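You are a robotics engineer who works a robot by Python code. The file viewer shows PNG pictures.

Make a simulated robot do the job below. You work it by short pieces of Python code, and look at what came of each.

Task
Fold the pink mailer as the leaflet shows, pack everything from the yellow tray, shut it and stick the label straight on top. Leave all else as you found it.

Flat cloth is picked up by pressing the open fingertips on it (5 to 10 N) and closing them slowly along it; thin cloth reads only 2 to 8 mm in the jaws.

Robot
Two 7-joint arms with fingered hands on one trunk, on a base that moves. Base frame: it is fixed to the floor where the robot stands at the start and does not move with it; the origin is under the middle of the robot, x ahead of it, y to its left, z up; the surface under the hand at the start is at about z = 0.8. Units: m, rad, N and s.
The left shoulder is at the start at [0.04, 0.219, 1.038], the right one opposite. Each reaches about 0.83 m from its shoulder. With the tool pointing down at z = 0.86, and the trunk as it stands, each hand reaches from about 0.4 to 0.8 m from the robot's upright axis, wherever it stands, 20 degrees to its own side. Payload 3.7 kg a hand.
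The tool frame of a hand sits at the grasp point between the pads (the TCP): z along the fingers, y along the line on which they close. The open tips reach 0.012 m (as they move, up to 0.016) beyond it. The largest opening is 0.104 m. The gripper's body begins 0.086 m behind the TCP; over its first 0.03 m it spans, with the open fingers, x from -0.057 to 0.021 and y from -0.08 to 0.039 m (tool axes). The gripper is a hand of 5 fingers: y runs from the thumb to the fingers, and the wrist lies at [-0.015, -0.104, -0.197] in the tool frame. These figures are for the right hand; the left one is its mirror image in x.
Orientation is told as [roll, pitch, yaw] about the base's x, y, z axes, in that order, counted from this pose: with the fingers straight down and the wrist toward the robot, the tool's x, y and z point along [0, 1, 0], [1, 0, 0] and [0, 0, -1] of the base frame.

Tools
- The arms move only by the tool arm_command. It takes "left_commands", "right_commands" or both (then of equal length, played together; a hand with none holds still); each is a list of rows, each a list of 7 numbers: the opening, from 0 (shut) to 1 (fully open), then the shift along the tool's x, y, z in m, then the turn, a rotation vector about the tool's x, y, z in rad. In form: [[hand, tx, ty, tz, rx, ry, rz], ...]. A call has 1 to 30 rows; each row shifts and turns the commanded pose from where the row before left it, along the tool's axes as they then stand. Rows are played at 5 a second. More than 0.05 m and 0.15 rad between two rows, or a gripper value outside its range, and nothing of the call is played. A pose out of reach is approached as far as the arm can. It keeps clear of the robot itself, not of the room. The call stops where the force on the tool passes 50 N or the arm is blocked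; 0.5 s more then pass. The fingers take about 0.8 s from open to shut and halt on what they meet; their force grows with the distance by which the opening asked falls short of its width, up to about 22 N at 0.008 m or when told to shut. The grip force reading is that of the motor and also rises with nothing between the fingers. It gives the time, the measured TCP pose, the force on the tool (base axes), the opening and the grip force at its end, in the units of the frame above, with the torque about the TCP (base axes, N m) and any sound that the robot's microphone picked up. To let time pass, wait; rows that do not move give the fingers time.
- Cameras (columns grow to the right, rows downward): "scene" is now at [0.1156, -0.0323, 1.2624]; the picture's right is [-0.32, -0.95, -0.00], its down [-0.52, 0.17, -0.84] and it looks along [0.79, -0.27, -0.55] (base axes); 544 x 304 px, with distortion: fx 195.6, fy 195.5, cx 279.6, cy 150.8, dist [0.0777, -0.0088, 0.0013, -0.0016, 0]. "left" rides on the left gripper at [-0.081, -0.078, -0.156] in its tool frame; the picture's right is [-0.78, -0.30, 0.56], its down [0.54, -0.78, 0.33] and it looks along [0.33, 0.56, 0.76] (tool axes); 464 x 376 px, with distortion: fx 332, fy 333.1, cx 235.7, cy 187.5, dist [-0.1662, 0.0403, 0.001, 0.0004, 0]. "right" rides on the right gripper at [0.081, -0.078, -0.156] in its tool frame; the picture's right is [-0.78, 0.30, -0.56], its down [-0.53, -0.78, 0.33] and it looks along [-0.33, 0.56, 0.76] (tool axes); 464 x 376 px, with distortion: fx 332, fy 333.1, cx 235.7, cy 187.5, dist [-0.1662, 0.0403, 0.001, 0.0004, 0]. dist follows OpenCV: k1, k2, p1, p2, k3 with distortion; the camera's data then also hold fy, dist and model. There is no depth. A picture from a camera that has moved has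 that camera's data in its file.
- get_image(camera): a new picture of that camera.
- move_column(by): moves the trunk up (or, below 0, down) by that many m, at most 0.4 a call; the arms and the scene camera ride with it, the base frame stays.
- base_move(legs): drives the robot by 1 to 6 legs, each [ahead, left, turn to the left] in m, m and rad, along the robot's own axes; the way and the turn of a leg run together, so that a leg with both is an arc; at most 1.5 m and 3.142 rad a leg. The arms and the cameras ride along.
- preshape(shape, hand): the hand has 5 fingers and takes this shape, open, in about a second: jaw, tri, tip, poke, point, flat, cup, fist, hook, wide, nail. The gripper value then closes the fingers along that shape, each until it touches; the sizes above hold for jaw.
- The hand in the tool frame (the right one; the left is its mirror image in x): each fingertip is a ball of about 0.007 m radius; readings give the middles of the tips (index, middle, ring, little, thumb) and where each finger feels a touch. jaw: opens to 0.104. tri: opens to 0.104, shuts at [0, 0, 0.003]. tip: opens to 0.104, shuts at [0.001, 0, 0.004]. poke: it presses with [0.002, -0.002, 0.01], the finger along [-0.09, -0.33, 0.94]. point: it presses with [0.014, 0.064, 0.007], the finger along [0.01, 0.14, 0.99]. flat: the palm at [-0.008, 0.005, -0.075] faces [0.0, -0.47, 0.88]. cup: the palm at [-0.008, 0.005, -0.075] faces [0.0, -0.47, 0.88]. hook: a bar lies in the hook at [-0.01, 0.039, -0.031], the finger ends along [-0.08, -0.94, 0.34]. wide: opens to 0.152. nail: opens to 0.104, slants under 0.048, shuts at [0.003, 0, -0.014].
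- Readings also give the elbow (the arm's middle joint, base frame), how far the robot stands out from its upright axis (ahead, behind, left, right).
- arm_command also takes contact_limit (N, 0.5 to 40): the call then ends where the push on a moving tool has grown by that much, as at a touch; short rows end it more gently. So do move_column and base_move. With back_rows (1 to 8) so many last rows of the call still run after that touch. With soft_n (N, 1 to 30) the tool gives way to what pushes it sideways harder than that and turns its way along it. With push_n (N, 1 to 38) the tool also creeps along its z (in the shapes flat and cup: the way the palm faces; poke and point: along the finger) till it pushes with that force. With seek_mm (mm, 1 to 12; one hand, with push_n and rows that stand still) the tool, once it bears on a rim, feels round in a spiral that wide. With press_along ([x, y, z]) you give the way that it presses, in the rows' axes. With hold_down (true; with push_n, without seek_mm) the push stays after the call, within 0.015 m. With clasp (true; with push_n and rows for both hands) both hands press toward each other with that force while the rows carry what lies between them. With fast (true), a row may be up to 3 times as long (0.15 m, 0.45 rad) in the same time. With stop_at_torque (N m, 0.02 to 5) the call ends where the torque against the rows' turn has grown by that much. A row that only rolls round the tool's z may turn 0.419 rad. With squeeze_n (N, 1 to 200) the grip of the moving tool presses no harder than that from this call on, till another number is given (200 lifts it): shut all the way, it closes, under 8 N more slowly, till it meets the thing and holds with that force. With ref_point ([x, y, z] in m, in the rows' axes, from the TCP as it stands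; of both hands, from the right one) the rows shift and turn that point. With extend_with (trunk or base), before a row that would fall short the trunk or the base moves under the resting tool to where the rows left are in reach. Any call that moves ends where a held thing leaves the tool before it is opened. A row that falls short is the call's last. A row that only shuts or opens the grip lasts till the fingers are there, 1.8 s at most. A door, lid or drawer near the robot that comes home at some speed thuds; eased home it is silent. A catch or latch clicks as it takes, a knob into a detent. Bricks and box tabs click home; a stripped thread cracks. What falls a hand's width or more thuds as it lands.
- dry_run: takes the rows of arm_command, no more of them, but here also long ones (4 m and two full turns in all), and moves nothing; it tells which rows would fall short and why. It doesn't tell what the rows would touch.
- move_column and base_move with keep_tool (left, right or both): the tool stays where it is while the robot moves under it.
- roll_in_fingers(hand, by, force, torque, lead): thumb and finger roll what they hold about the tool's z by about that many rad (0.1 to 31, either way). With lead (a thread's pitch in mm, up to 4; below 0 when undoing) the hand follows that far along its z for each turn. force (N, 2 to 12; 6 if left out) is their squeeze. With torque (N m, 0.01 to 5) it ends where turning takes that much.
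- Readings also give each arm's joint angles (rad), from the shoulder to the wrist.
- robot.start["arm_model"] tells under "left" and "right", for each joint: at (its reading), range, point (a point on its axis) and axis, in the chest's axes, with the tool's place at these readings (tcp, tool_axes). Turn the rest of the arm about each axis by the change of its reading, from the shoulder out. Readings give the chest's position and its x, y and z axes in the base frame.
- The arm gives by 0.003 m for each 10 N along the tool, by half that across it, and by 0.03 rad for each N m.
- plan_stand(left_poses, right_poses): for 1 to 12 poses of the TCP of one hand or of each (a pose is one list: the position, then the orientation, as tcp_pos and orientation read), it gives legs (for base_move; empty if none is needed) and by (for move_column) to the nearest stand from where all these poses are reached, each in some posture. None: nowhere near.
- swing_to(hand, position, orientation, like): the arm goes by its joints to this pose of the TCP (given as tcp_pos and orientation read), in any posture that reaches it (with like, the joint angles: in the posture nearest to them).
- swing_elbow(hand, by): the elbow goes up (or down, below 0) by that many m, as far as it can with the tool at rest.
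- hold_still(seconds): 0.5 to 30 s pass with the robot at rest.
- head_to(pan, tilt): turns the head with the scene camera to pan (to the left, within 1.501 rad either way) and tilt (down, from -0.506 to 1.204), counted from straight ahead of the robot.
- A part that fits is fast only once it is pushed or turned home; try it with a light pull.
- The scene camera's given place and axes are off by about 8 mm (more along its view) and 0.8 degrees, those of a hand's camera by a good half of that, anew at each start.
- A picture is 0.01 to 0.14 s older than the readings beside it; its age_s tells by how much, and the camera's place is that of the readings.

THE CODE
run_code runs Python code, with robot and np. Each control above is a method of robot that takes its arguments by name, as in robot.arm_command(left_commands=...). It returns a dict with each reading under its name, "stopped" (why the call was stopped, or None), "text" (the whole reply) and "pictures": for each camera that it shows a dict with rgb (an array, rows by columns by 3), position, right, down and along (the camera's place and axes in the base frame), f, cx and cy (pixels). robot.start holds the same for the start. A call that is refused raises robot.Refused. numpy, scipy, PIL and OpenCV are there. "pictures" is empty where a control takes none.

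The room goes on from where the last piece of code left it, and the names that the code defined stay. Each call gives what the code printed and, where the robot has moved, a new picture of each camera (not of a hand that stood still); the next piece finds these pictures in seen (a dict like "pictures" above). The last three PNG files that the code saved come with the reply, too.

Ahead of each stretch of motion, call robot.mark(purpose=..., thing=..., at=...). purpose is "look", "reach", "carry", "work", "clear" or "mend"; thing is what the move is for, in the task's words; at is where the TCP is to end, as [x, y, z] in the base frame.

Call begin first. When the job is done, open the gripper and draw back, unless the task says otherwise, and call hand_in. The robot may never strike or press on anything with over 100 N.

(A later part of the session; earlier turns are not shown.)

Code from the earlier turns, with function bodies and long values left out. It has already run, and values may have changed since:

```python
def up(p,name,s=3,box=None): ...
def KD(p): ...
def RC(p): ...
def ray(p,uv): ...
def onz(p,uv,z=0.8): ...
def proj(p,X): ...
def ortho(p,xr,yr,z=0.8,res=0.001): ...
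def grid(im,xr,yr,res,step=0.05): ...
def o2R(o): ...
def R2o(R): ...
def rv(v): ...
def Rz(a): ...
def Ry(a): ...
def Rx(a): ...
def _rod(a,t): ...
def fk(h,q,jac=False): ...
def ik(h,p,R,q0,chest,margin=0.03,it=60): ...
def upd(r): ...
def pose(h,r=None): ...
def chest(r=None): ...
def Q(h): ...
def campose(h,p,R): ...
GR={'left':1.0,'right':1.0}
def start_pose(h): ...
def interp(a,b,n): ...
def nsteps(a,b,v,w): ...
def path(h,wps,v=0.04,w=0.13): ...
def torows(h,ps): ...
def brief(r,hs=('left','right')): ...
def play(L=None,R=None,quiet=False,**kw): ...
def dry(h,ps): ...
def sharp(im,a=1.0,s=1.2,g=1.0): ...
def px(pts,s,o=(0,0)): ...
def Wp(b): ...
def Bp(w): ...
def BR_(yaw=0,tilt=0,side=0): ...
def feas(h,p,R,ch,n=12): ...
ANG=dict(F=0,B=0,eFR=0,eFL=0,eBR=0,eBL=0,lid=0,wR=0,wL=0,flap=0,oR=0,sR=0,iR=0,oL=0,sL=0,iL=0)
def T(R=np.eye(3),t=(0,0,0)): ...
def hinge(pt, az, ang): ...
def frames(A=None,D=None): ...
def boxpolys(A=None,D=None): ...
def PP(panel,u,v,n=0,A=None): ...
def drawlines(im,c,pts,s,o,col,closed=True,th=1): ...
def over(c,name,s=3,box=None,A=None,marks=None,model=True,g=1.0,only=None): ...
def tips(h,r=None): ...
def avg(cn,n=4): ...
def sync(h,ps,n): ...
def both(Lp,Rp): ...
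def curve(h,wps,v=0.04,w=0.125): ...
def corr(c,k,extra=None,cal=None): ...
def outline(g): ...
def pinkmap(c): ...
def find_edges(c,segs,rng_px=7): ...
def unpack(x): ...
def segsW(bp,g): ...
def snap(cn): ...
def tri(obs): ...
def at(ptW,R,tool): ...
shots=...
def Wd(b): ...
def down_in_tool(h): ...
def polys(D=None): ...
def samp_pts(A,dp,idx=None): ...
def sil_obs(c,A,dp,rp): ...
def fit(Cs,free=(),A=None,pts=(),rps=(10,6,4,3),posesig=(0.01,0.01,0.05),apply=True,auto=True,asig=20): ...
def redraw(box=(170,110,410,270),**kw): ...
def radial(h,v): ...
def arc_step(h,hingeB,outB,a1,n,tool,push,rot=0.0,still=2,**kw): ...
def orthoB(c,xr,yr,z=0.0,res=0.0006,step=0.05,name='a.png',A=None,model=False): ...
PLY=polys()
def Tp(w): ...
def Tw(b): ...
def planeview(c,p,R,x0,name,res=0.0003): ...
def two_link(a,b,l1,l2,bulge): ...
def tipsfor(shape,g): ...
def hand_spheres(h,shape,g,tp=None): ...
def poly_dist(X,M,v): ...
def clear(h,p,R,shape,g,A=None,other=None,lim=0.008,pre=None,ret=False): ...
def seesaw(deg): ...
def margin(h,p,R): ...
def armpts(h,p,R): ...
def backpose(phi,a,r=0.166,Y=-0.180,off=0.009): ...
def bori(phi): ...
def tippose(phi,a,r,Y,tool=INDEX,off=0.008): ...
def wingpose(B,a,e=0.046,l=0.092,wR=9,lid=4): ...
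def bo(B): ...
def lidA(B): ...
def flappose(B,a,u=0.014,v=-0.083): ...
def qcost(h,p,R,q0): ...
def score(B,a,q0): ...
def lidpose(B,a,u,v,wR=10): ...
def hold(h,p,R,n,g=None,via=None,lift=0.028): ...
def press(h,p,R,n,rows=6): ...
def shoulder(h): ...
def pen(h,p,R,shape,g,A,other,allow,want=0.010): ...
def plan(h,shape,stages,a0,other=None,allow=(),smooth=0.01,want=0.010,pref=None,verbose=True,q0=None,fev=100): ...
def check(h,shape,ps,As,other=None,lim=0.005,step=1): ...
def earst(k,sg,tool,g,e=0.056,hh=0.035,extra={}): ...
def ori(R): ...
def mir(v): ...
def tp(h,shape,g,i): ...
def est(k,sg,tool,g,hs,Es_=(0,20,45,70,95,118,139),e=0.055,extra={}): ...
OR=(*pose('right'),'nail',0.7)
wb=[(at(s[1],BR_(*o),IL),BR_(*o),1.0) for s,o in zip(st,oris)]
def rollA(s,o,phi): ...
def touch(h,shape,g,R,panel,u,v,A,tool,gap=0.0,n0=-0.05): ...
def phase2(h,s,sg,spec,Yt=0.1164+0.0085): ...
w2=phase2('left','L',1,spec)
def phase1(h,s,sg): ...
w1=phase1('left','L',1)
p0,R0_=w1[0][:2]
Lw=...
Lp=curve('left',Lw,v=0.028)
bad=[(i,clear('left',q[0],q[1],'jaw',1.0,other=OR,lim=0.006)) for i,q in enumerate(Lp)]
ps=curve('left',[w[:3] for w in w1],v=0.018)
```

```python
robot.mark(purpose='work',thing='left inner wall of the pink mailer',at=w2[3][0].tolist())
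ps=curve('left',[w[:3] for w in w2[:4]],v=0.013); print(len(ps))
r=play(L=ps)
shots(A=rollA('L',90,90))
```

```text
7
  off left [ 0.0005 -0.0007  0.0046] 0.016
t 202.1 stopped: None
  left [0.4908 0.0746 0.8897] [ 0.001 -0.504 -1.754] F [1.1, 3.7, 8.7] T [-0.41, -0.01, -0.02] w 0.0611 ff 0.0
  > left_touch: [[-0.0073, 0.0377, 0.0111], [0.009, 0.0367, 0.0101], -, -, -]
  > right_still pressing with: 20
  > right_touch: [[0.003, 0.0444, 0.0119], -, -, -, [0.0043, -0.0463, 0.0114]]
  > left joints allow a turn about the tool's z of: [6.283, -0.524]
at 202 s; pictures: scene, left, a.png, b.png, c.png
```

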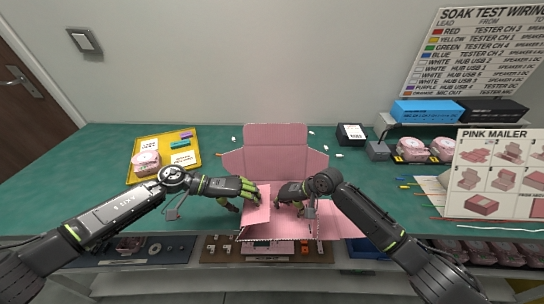

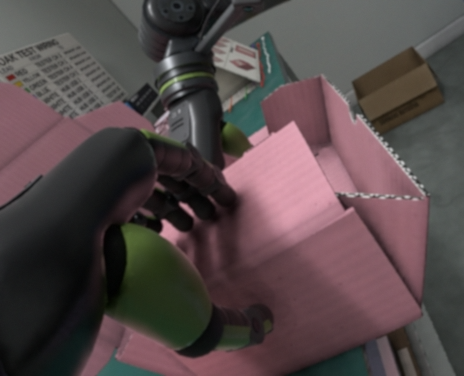

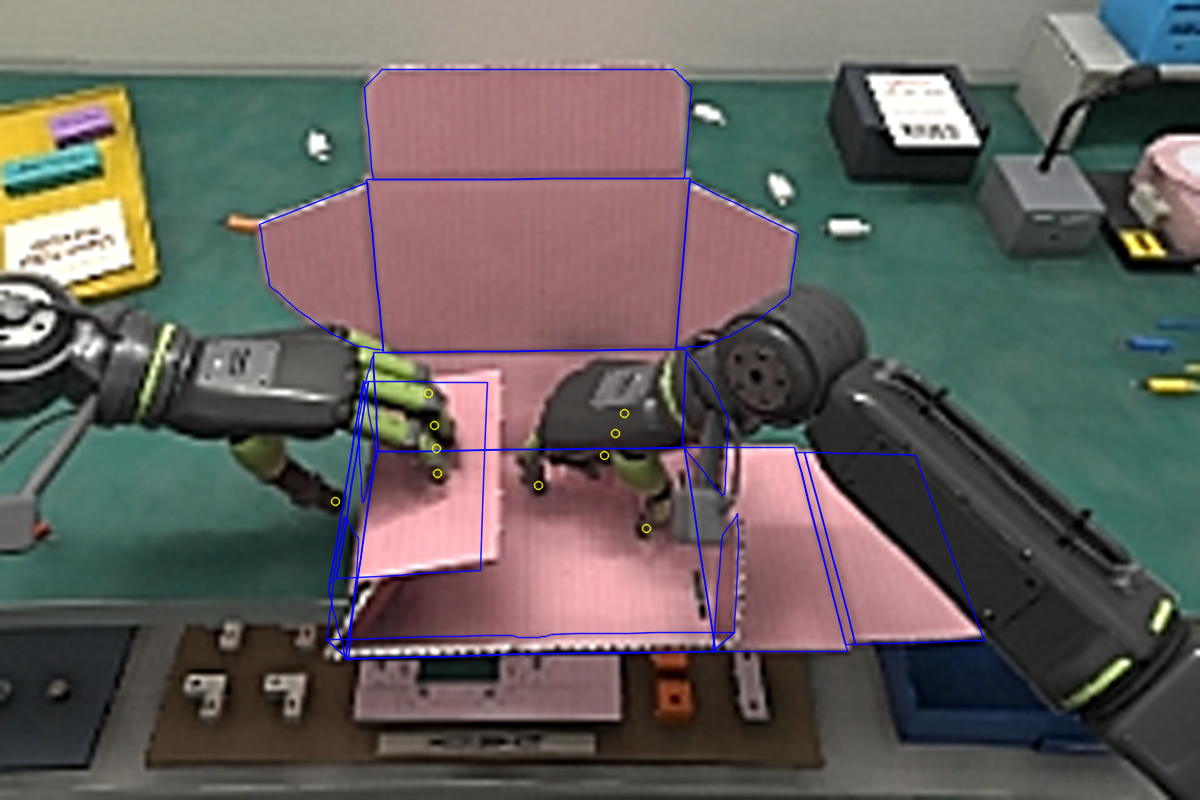

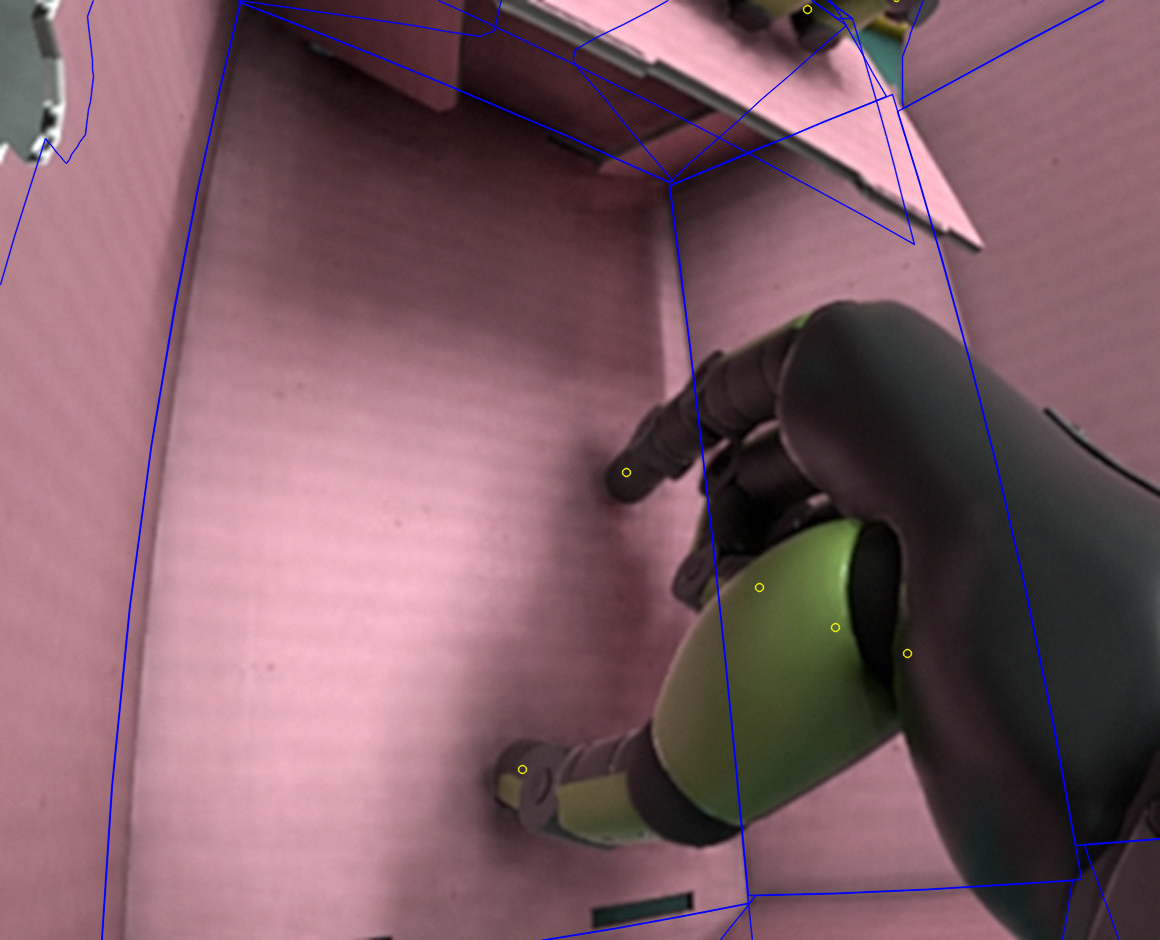

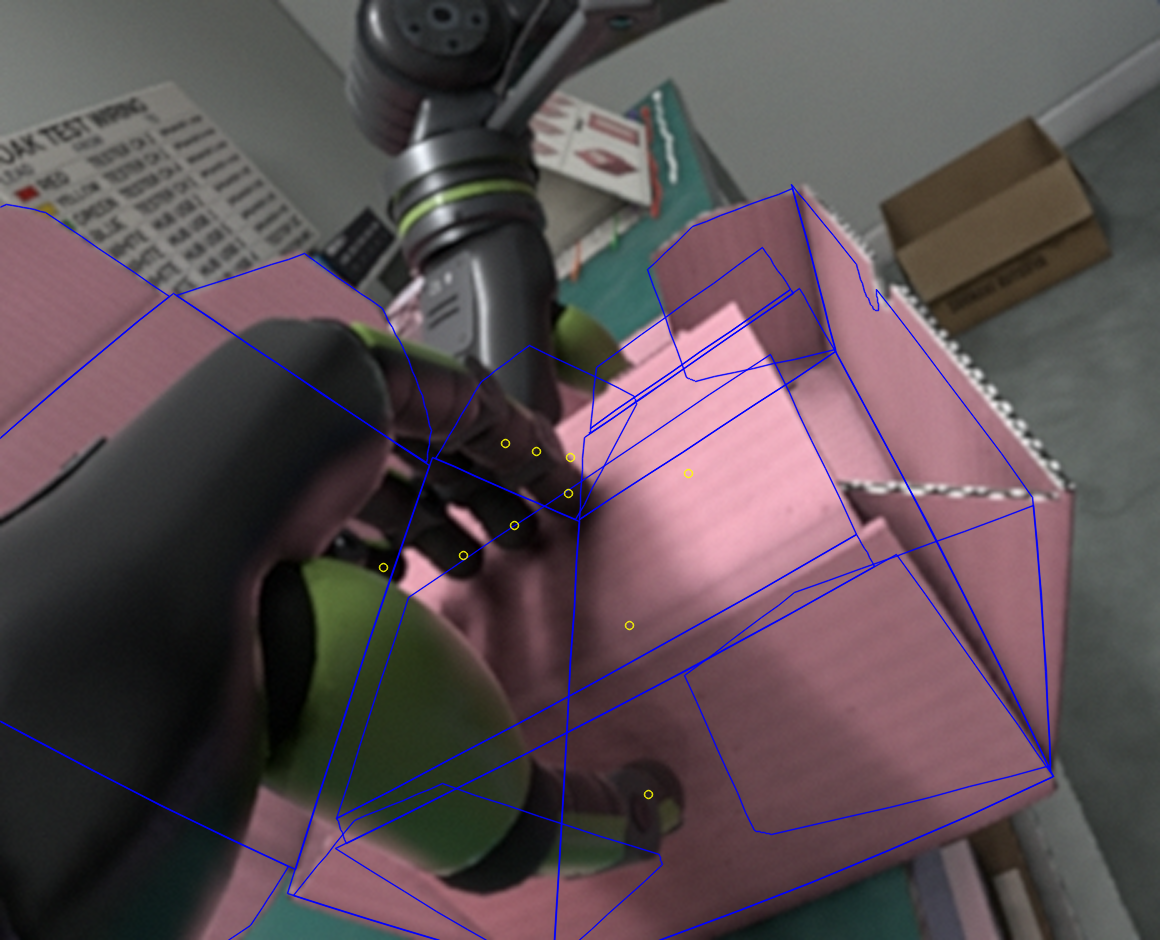

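```python
def wallpose(h,s,sg,o,phi,u,ori_,g,gap=0.0,v=0.012):
    A=rollA(s,o,phi); R=BR_(-sg*ori_[0],ori_[1],-sg*ori_[2]); p,n,w=touch(h,'jaw',g,R,'i'+s,u,sg*v,A,tp(h,'jaw',g,0),gap=gap,n0=-0.025); return (p,R,g)
bk=[wallpose('left','L',1,*a) for a in[(92,62,.048,(86,33,0),.57),(82,48,.05,(84,37,0),.57),(68,38,.054,(82,41,0),.57),(52,30,.058,(80,44,0),.57)]]
for b in bk: print(Bp(b[0]).round(3),Bp(b[0]+b[1]@tp('left','jaw',.57,0)).round(3),Bp(b[0]+b[1]@tp('left','jaw',.57,4)).round(3))
robot.mark(purpose='mend',thing='left side wall of the pink mailer, eased back off the ears',at=bk[-1][0].tolist())
r=play(L=curve('left',bk,v=0.022))
shots(A={'oL':53,'sL':18,'iL':18})
```

```text
[-0.008  0.103  0.101] [-0.012  0.07   0.118] [-0.01   0.133  0.078]
[-0.009  0.132  0.114] [-0.012  0.1    0.133] [-0.012  0.16   0.089]
[-0.01   0.171  0.117] [-0.012  0.14   0.139] [-0.014  0.197  0.091]
[-0.011  0.215  0.106] [-0.012  0.186  0.129] [-0.015  0.24   0.078]
  off left [-0.0014  0.0009 -0.0029] 0.013
t 204.2 stopped: None
  left [0.5105 0.1951 0.9052] [ 0.007 -0.757 -1.609] F [0.1, -0.1, 0.2] T [-0.01, -0.03, 0.0] w 0.0591 ff 0.0
  > right_still pressing with: 20
  > right_touch: [[0.0026, 0.0444, 0.0118], -, -, -, [0.0043, -0.0465, 0.0108]]
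  > left joints allow a turn about the tool's z of: [6.283, -1.047]
at 204 s; pictures: scene, left, a.png, b.png, c.png
```

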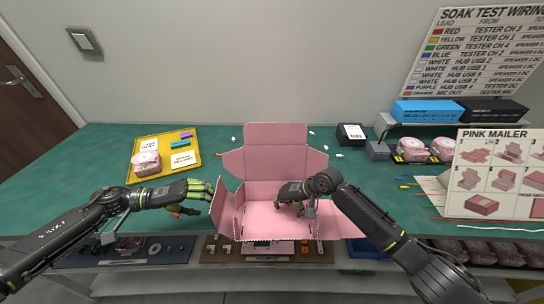

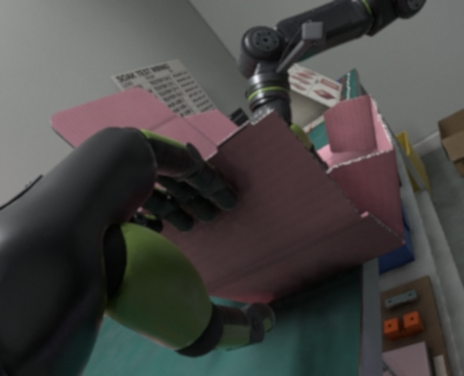

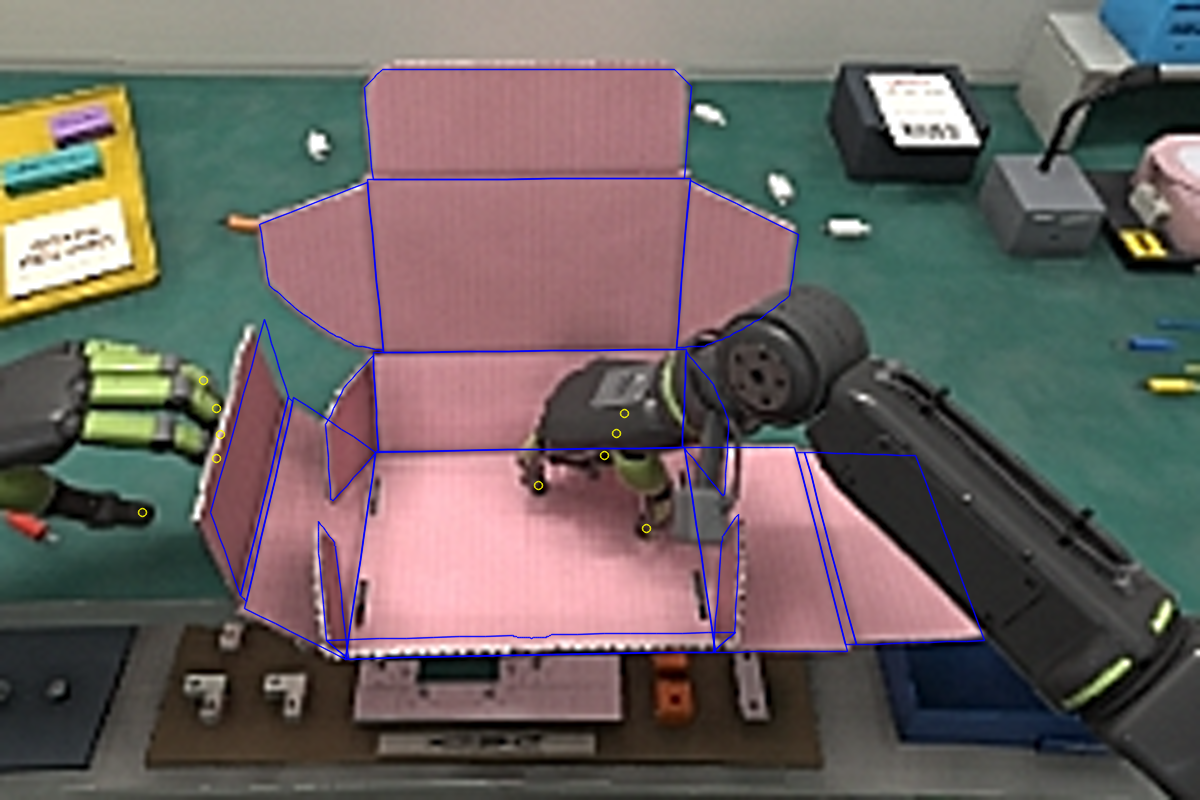

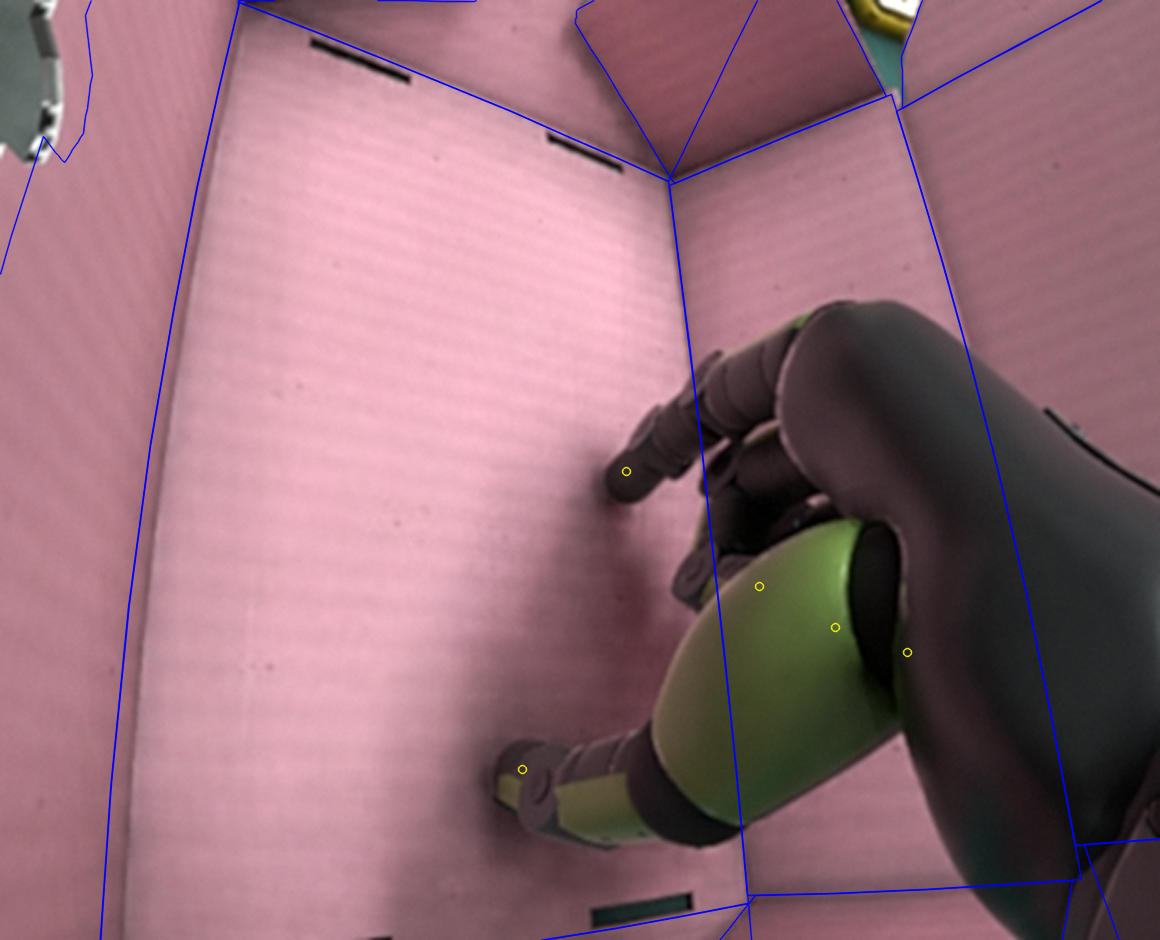

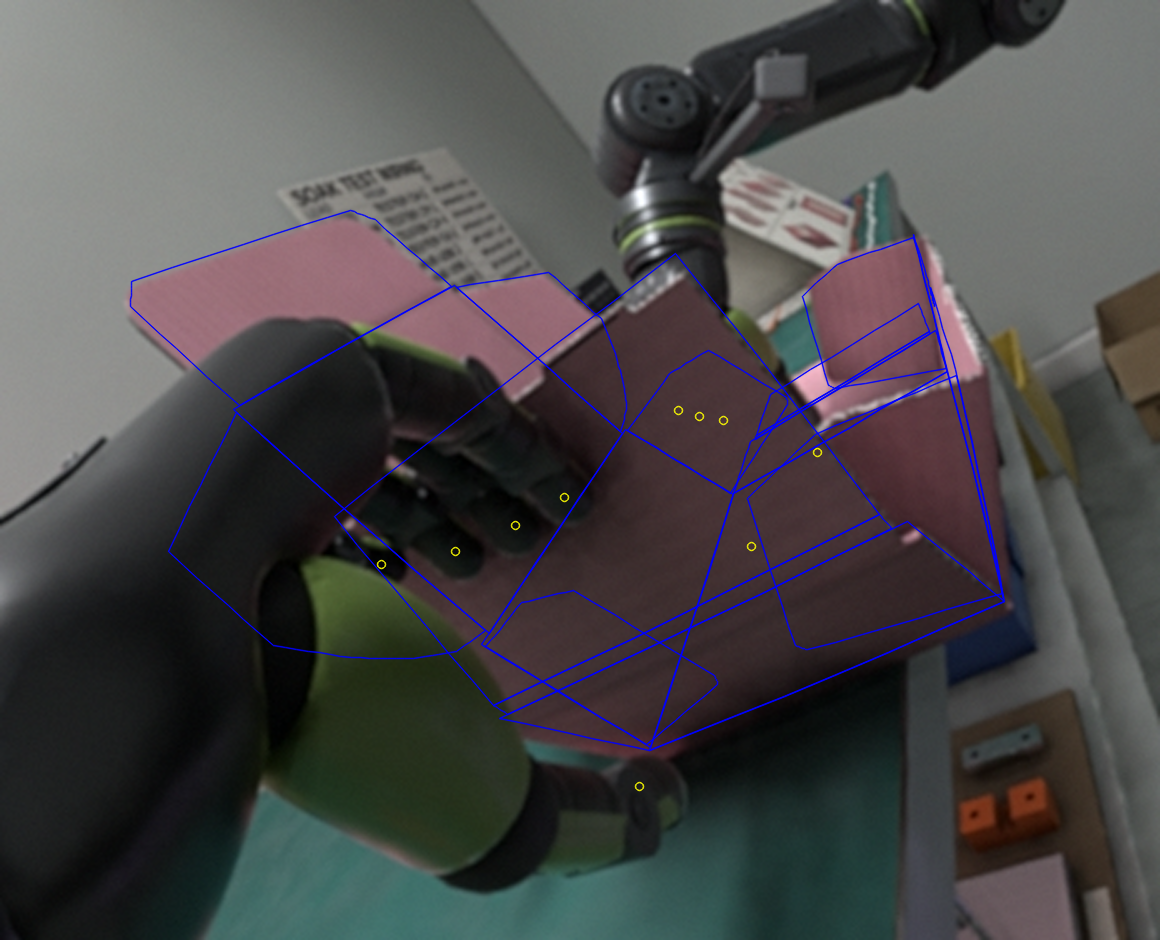

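```python
ANG.update(F=66,oL=52,sL=15,iL=15)
_tf=tipsfor
def tipsfor(shape,g):
    if shape=='tip':
        t=np.array(_tf('nail',1.0)); t[0]=[0.0005,0.007+0.051*g,0.004-0.002*g]; t[4]=[0.001,-0.007-0.051*g,0.004-0.002*g]; return t
    return _tf(shape,g)
def eartop(k,u,A):
    P=np.abs(np.array(PLY[k])); v=np.interp(u,[0,0.045,0.0705],[0.0795,0.0755,0.062]); sg=np.sign(PLY[k][1][1])
    return Bp(PP(k,u,sg*v,0,A))
for w in (66,75,85,90):
    print(w,[eartop(k,u,{'F':w,'B':w}).round(4) for k in('eFR','eBR') for u in(0.045,0.058,0.0705)])
for side in (75,82,88):
    for z in (0.095,0.075):
        p=Wp([0,-0.118,z]); R=BR_(0,0,side); print(side,z,margin('right',p,R),clear('right',p,R,'tip',0.9,lim=0.02))
```

```text
66 [array([-0.0663, -0.1233,  0.0879]), array([-0.0518, -0.1258,  0.0868]), array([-0.0379, -0.1282,  0.0858]), array([ 0.067 , -0.1264,  0.0876]), array([ 0.0527, -0.1299,  0.0864]), array([ 0.039 , -0.1332,  0.0853])]
75 [array([-0.0528, -0.1233,  0.0854]), array([-0.0387, -0.1258,  0.082 ]), array([-0.0252, -0.1282,  0.0788]), array([ 0.0535, -0.1264,  0.0852]), array([ 0.0396, -0.1299,  0.0818]), array([ 0.0263, -0.1332,  0.0785])]
85 [array([-0.0385, -0.1233,  0.0801]), array([-0.0252, -0.1258,  0.0743]), array([-0.0124, -0.1282,  0.0688]), array([ 0.0393, -0.1264,  0.08  ]), array([ 0.0262, -0.1299,  0.0742]), array([ 0.0136, -0.1332,  0.0687])]
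90 [array([-0.0318, -0.1233,  0.0765]), array([-0.019 , -0.1258,  0.0696]), array([-0.0068, -0.1282,  0.063 ]), array([ 0.0325, -0.1264,  0.0765]), array([ 0.02  , -0.1299,  0.0696]), array([ 0.0079, -0.1332,  0.063 ])]
75 0.095 0.81 thumb3/eFR+ 3, index3/eBR+ 5, thumb3/eFR- 5, index2/eBR- 7, thumb2/eFR- 7, index3/eBR- 8, middle1/eBR- 16, middle2/eBR- 17, ring1/eBR- 19
75 0.075 0.87 thumb3/eFR- -8, index3/eBR+ -7, index2/eBR- -6, index3/eBR- -5, thumb3/eFR+ -4, thumb2/eFR- 1, middle1/eBR- 11, middle2/eBR- 12, index1/eBR- 13, ring1/eBR- 17, ring2/eBR- 18
82 0.095 0.81 thumb3/eFR+ 2, thumb3/eFR- 4, index3/eBR+ 4, index2/eBR- 5, index3/eBR- 6, thumb2/eFR- 6, middle1/eBR- 15, middle2/eBR- 16, ring1/eBR- 17, ring2/eBR- 18
82 0.075 0.78 index3/eBR+ -8, thumb3/eFR- -7, index2/eBR- -5, thumb3/eFR+ -4, index3/eBR- -4, thumb2/eFR- 1, middle1/eBR- 10, middle2/eBR- 11, index1/eBR- 14, ring1/eBR- 15, ring2/eBR- 16
88 0.095 0.74 thumb3/eFR+ 1, thumb3/eFR- 3, index3/eBR+ 3, index2/eBR- 4, index3/eBR- 5, thumb2/eFR- 5, middle1/eBR- 13, ring1/eBR- 14, middle2/eBR- 14, ring2/eBR- 15, index1/eBR- 20
88 0.075 0.71 index3/eBR- -8, thumb3/eFR- -7, thumb3/eFR+ -5, index2/eBR- -4, index3/eBR+ -4, thumb2/eFR- 2, middle1/eBR- 9, middle2/eBR- 10, ring1/eBR- 12, ring2/eBR- 13, index1/eBR- 15, palm/sR+ 18, palm/iR+ 18, palm/oR+ 18, palm/table 20
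at 204 s; pictures: none, as the robot has not moved
```

```python
pR,RR=pose('right'); RE=BR_(0,0,83); ph=Wp([0.0005,-0.118,0.112])
Rw=[(pR+[0,0,0.06],RR,0.7),(Wp([0.012,-0.065,0.125]),BR_(52,0,20),0.75),(Wp([0.003,-0.105,0.135]),BR_(22,0,58),0.9),(ph,RE,1.0)]
Rp=curve('right',Rw)
print(len(Rp),[(i,s) for i,q in enumerate(Rp) for s in [clear('right',q[0],q[1],'nail',q[2],lim=0.01)] if s])
d=robot.dry_run(right_commands=torows('right',Rp)); print(d['text'][:200])
robot.mark(purpose='reach',thing='right ears of the pink mailer, to hold its front and back walls upright',at=ph.tolist())
r=play(R=Rp)
r=upd(robot.preshape(shape='tip',hand='right')); GR['right']=1.0; brief(r,['right'])
shots()
```

```text
17 []
every row is in reach
right fingertips at the last pose, as now bent (base frame): [[0.492, -0.142, 0.901], [0.438, -0.184, 0.899], [0.432, -0.193, 0.884], [0.43, -0.201, 0.874], [0.412, -0.125, 0.902
  off right [-0.0004 -0.0031 -0.0118] 0.008
t 208.0 stopped: None
  right [ 0.4526 -0.137   0.9021] [ 1.449  0.006 -0.217] F [-0.4, 0.0, 0.0] T [-0.01, -0.02, -0.02] w 0.1024 ff 0.0
  > right joints allow a turn about the tool's z of: [2.967, -1.745]
t 208.9 stopped: None
  right [ 0.4531 -0.1373  0.9019] [ 1.449  0.006 -0.215] F [-0.3, 0.2, -0.2] T [0.0, 0.01, -0.01] w 0.1024 ff 0.0
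at 209 s; pictures: scene, right, a.png, b.png, c.png
```

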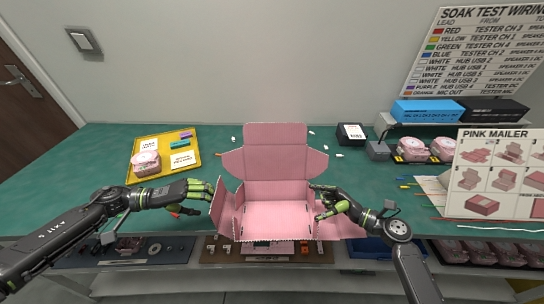

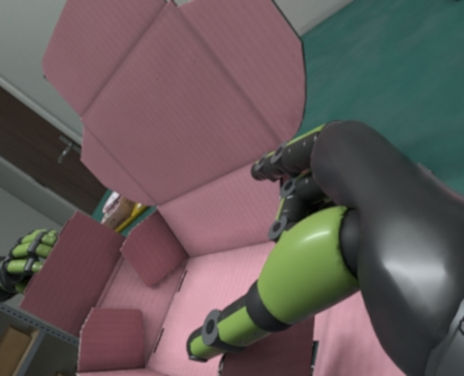

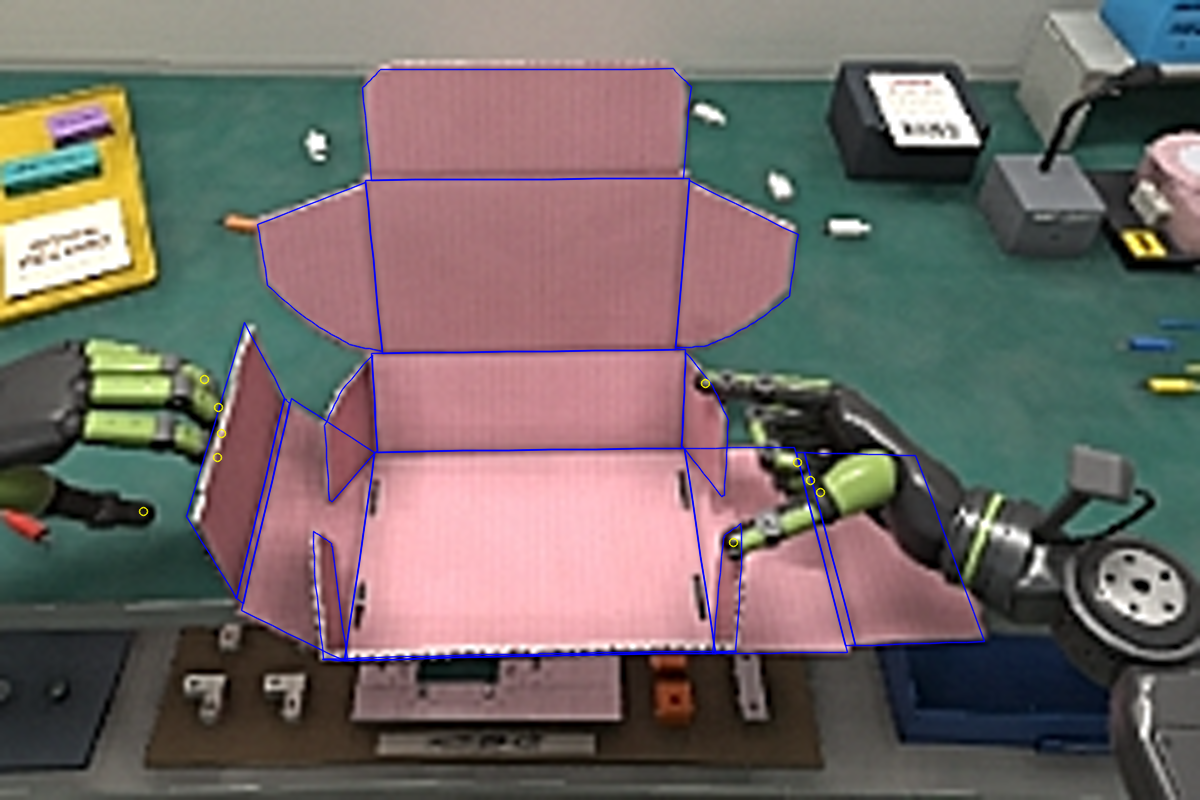

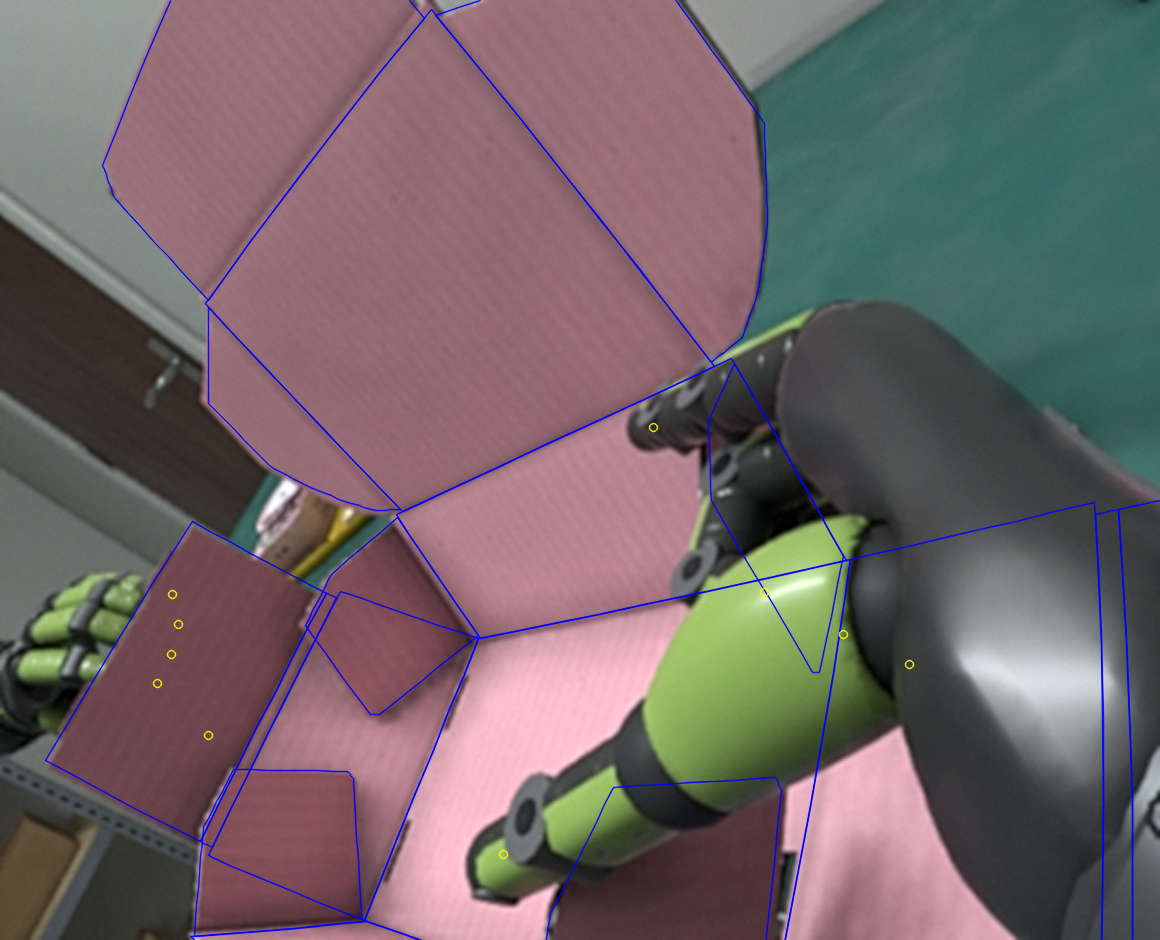

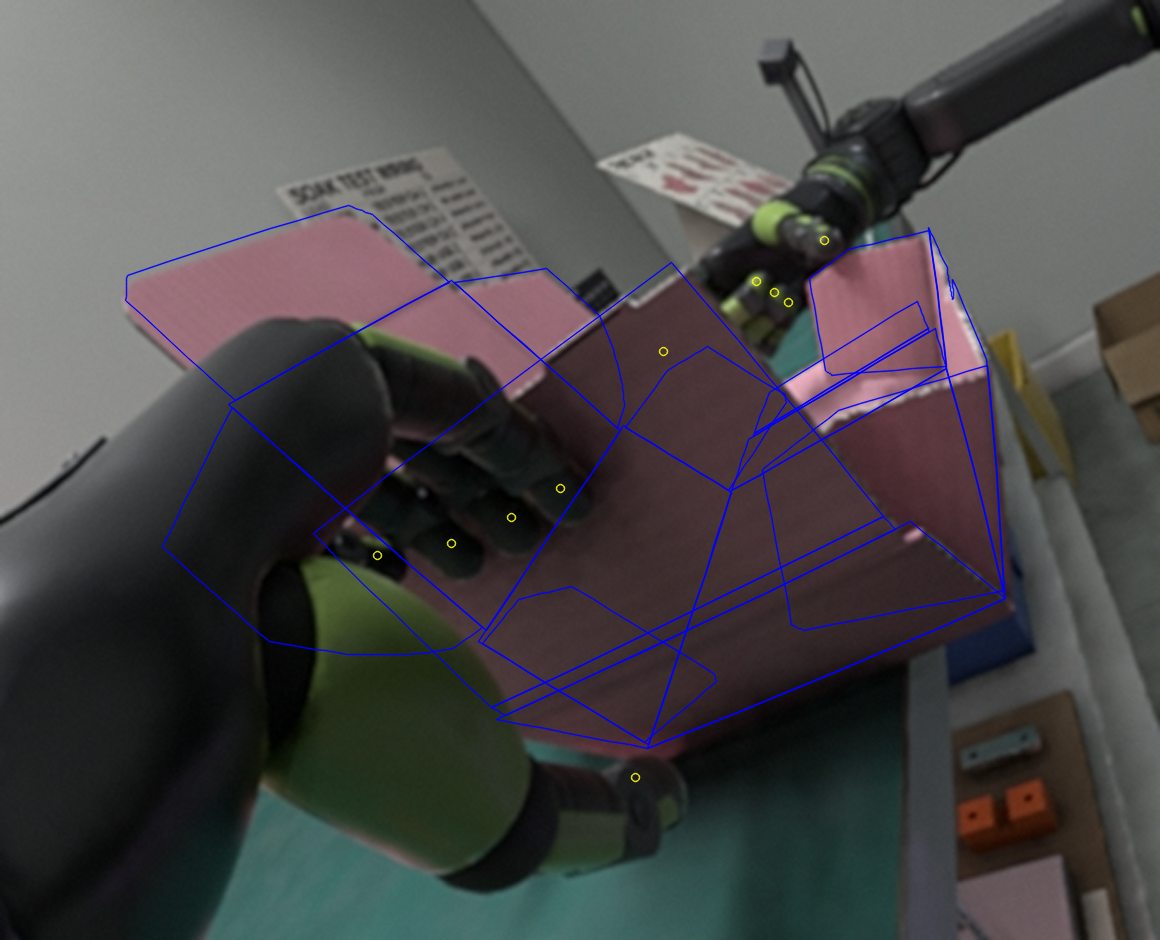

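```python
robot.mark(purpose='work',thing='right ears of the pink mailer, drawing the front and back walls upright',at=Wp([0,-0.114,0.078]).tolist())
ps=path('right',[(Wp([0.0,-0.114,0.097]),RE,1.0,0.008),(Wp([0.0,-0.114,0.089]),RE,1.0,0.002)])
r=play(R=ps,contact_limit=2.0)
print(Bp(pose('right')[0]),Bp(tips('right')).round(4))
shots()
```

```text
off right [-0.0018  0.0002  0.0035] 0.005
t 210.7 stopped: stopped in row 5 (right hand): the force on the tool changed by as much as was asked; the commanded pose now lies on the row's line, as far along as the tool got
  right [ 0.4516 -0.1297  0.8944] [ 1.448  0.004 -0.215] F [1.2, -0.8, 1.6] T [-0.03, 0.08, 0.02] w 0.0998 ff 0.1
  > right_touch: [-, -, -, -, [-0.0047, -0.0579, -0.0092]]
  > right joints allow a turn about the tool's z of: [2.967, -1.745]
  > stopped in row 5 (right hand): the force on the tool changed by as much as was asked; the commanded pose now lies on the row's line, as far along as the tool got
[-0.0018 -0.1142  0.0925] [[ 0.0533 -0.1103  0.0915]
 [-0.0057 -0.1617  0.0893]
 [-0.009  -0.1716  0.0754]
 [-0.0106 -0.1796  0.0636]
 [-0.0619 -0.1121  0.0934]]
at 211 s; pictures: scene, right, a.png, b.png, c.png
```

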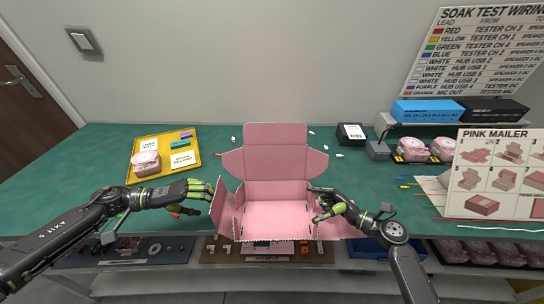

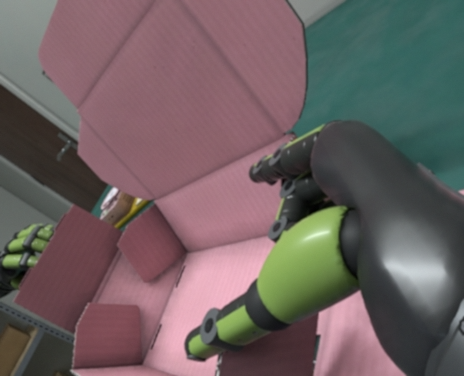

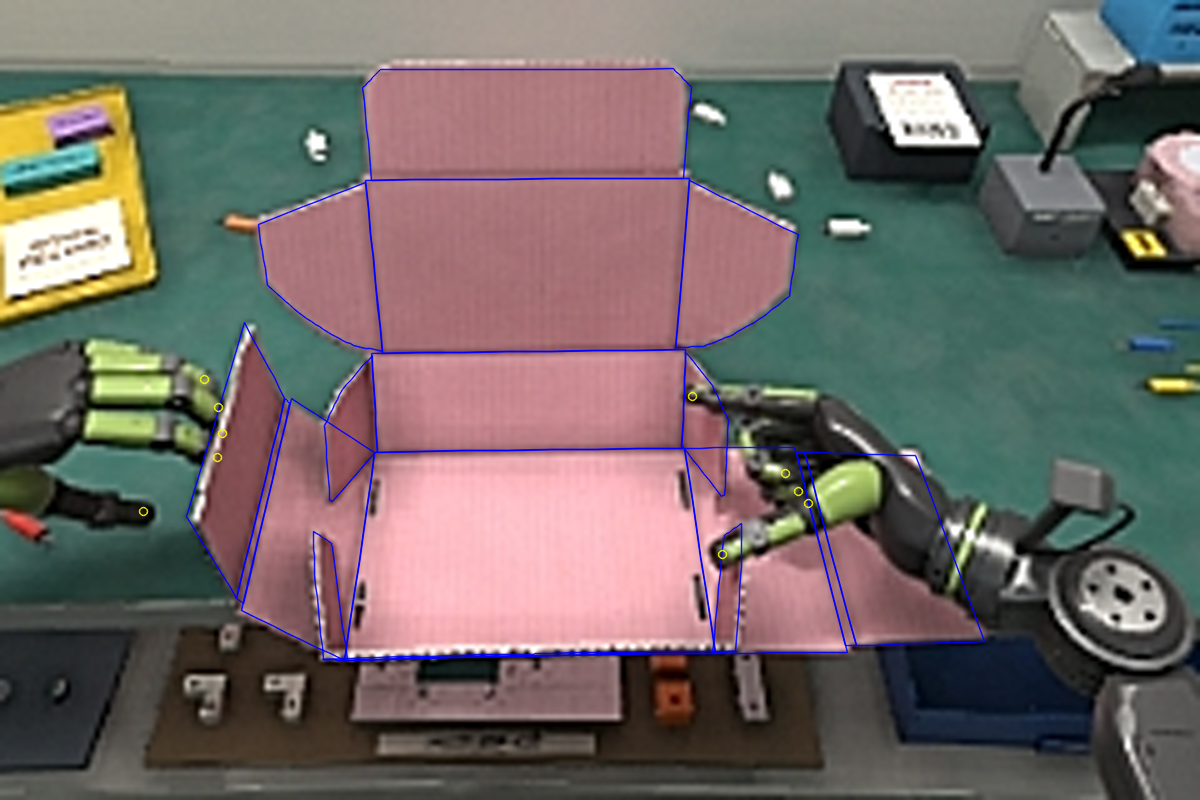

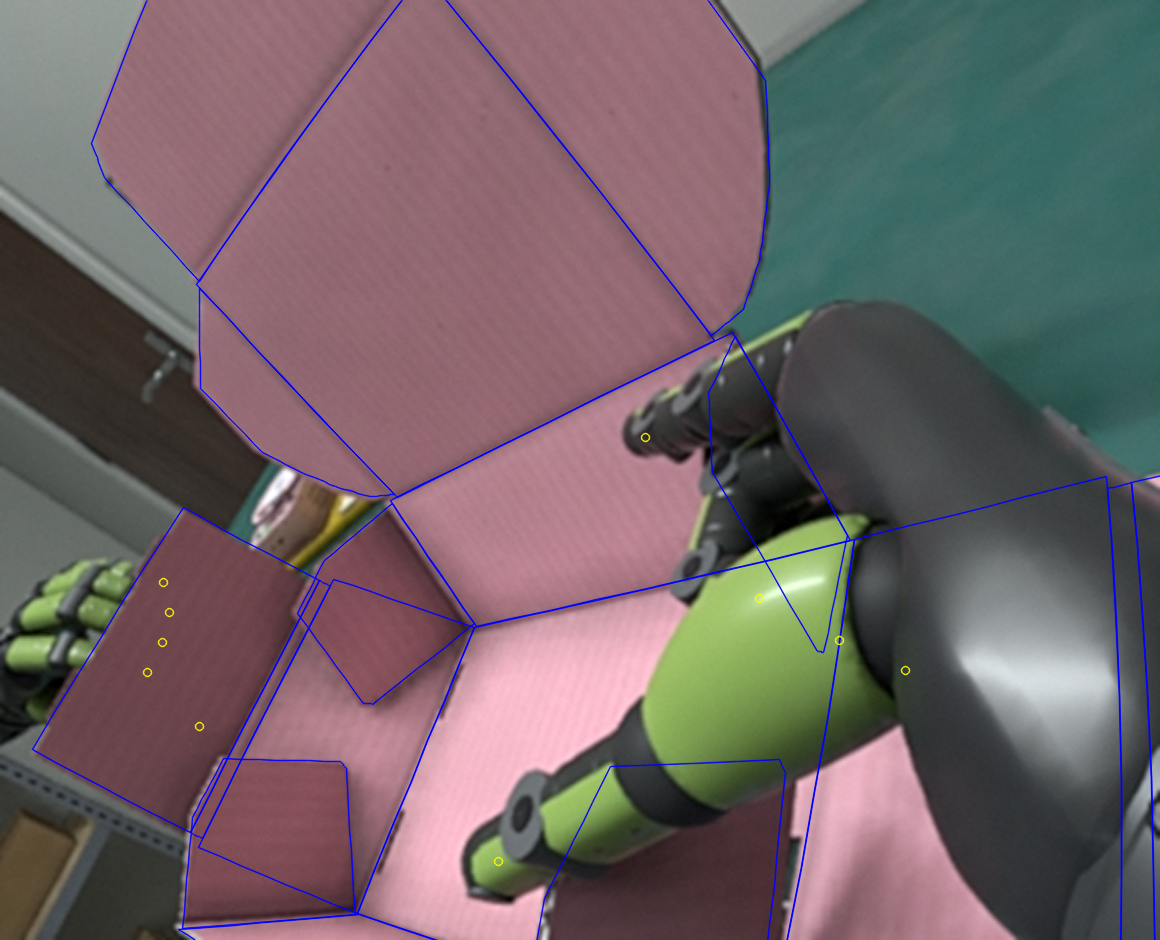

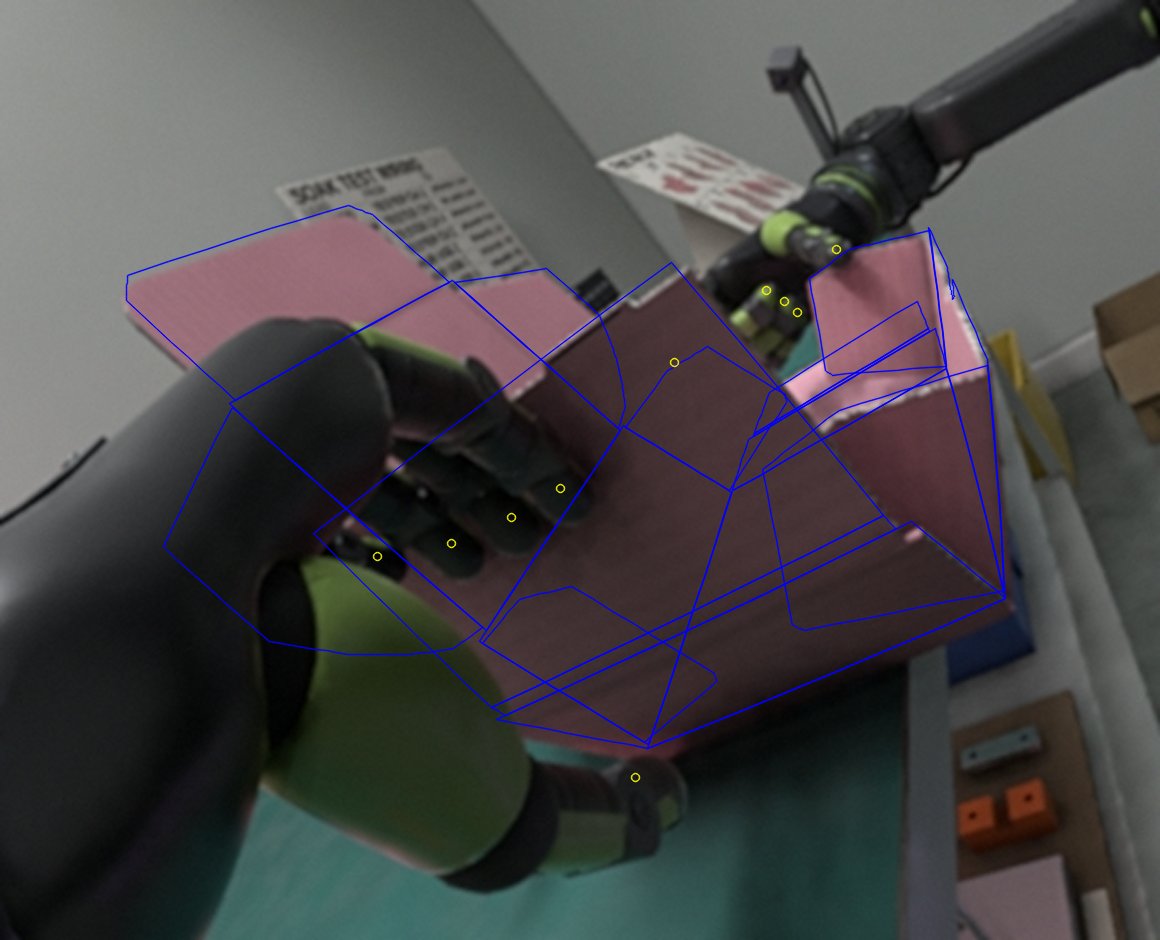

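```python
RE2=BR_(0,-0.5,83); wp=[]
for w,u in zip((70,75,80,84,87),(0.054,0.056,0.058,0.059,0.060)):
    e=eartop('eBR',u,{'B':w}); na=np.radians(28-(90-w)); X=e[0]-0.007*np.sin(na); z=e[2]+0.007*np.cos(na)-0.0015
    g=(X-0.012)/0.046; wp.append((Wp([0.0005,-0.114,z]),RE2,g)); print(w,round(X,4),round(z,4),round(g,2))
ps=[]
a=(*pose('right'),1.0)
for b in wp:
    ps+=[((a[0]+b[0])/2,RE2,(a[2]+b[2])/2),b]; a=b
r=play(R=ps+[ps[-1]],contact_limit=14)
print(Bp(pose('right')[0]),Bp(tips('right')).round(4))
shots(A={'F':87,'B':87})
```

```text
70 0.0502 0.0907 0.83
75 0.0402 0.0876 0.61
80 0.0306 0.0834 0.4
84 0.0238 0.0797 0.26
87 0.0187 0.0763 0.15
t 213.4 stopped: None
  right [ 0.4563 -0.1304  0.8796] [ 1.448  0.005 -0.207] F [2.0, -2.4, 7.4] T [-0.18, 0.11, 0.05] w 0.0107 ff 0.0
  > right_touch: [-, [-0.011, 0.0348, -0.0284], -, -, [-0.0052, -0.0228, -0.0159]]
  > right joints allow a turn about the tool's z of: [2.967, -1.571]
[ 0.0029 -0.1138  0.0777] [[ 0.0159 -0.1103  0.0782]
 [-0.0006 -0.1627  0.0746]
 [-0.0034 -0.1733  0.0598]
 [-0.004  -0.1822  0.0499]
 [-0.0093 -0.1121  0.0807]]
at 214 s; pictures: scene, right, a.png, b.png, c.png
```

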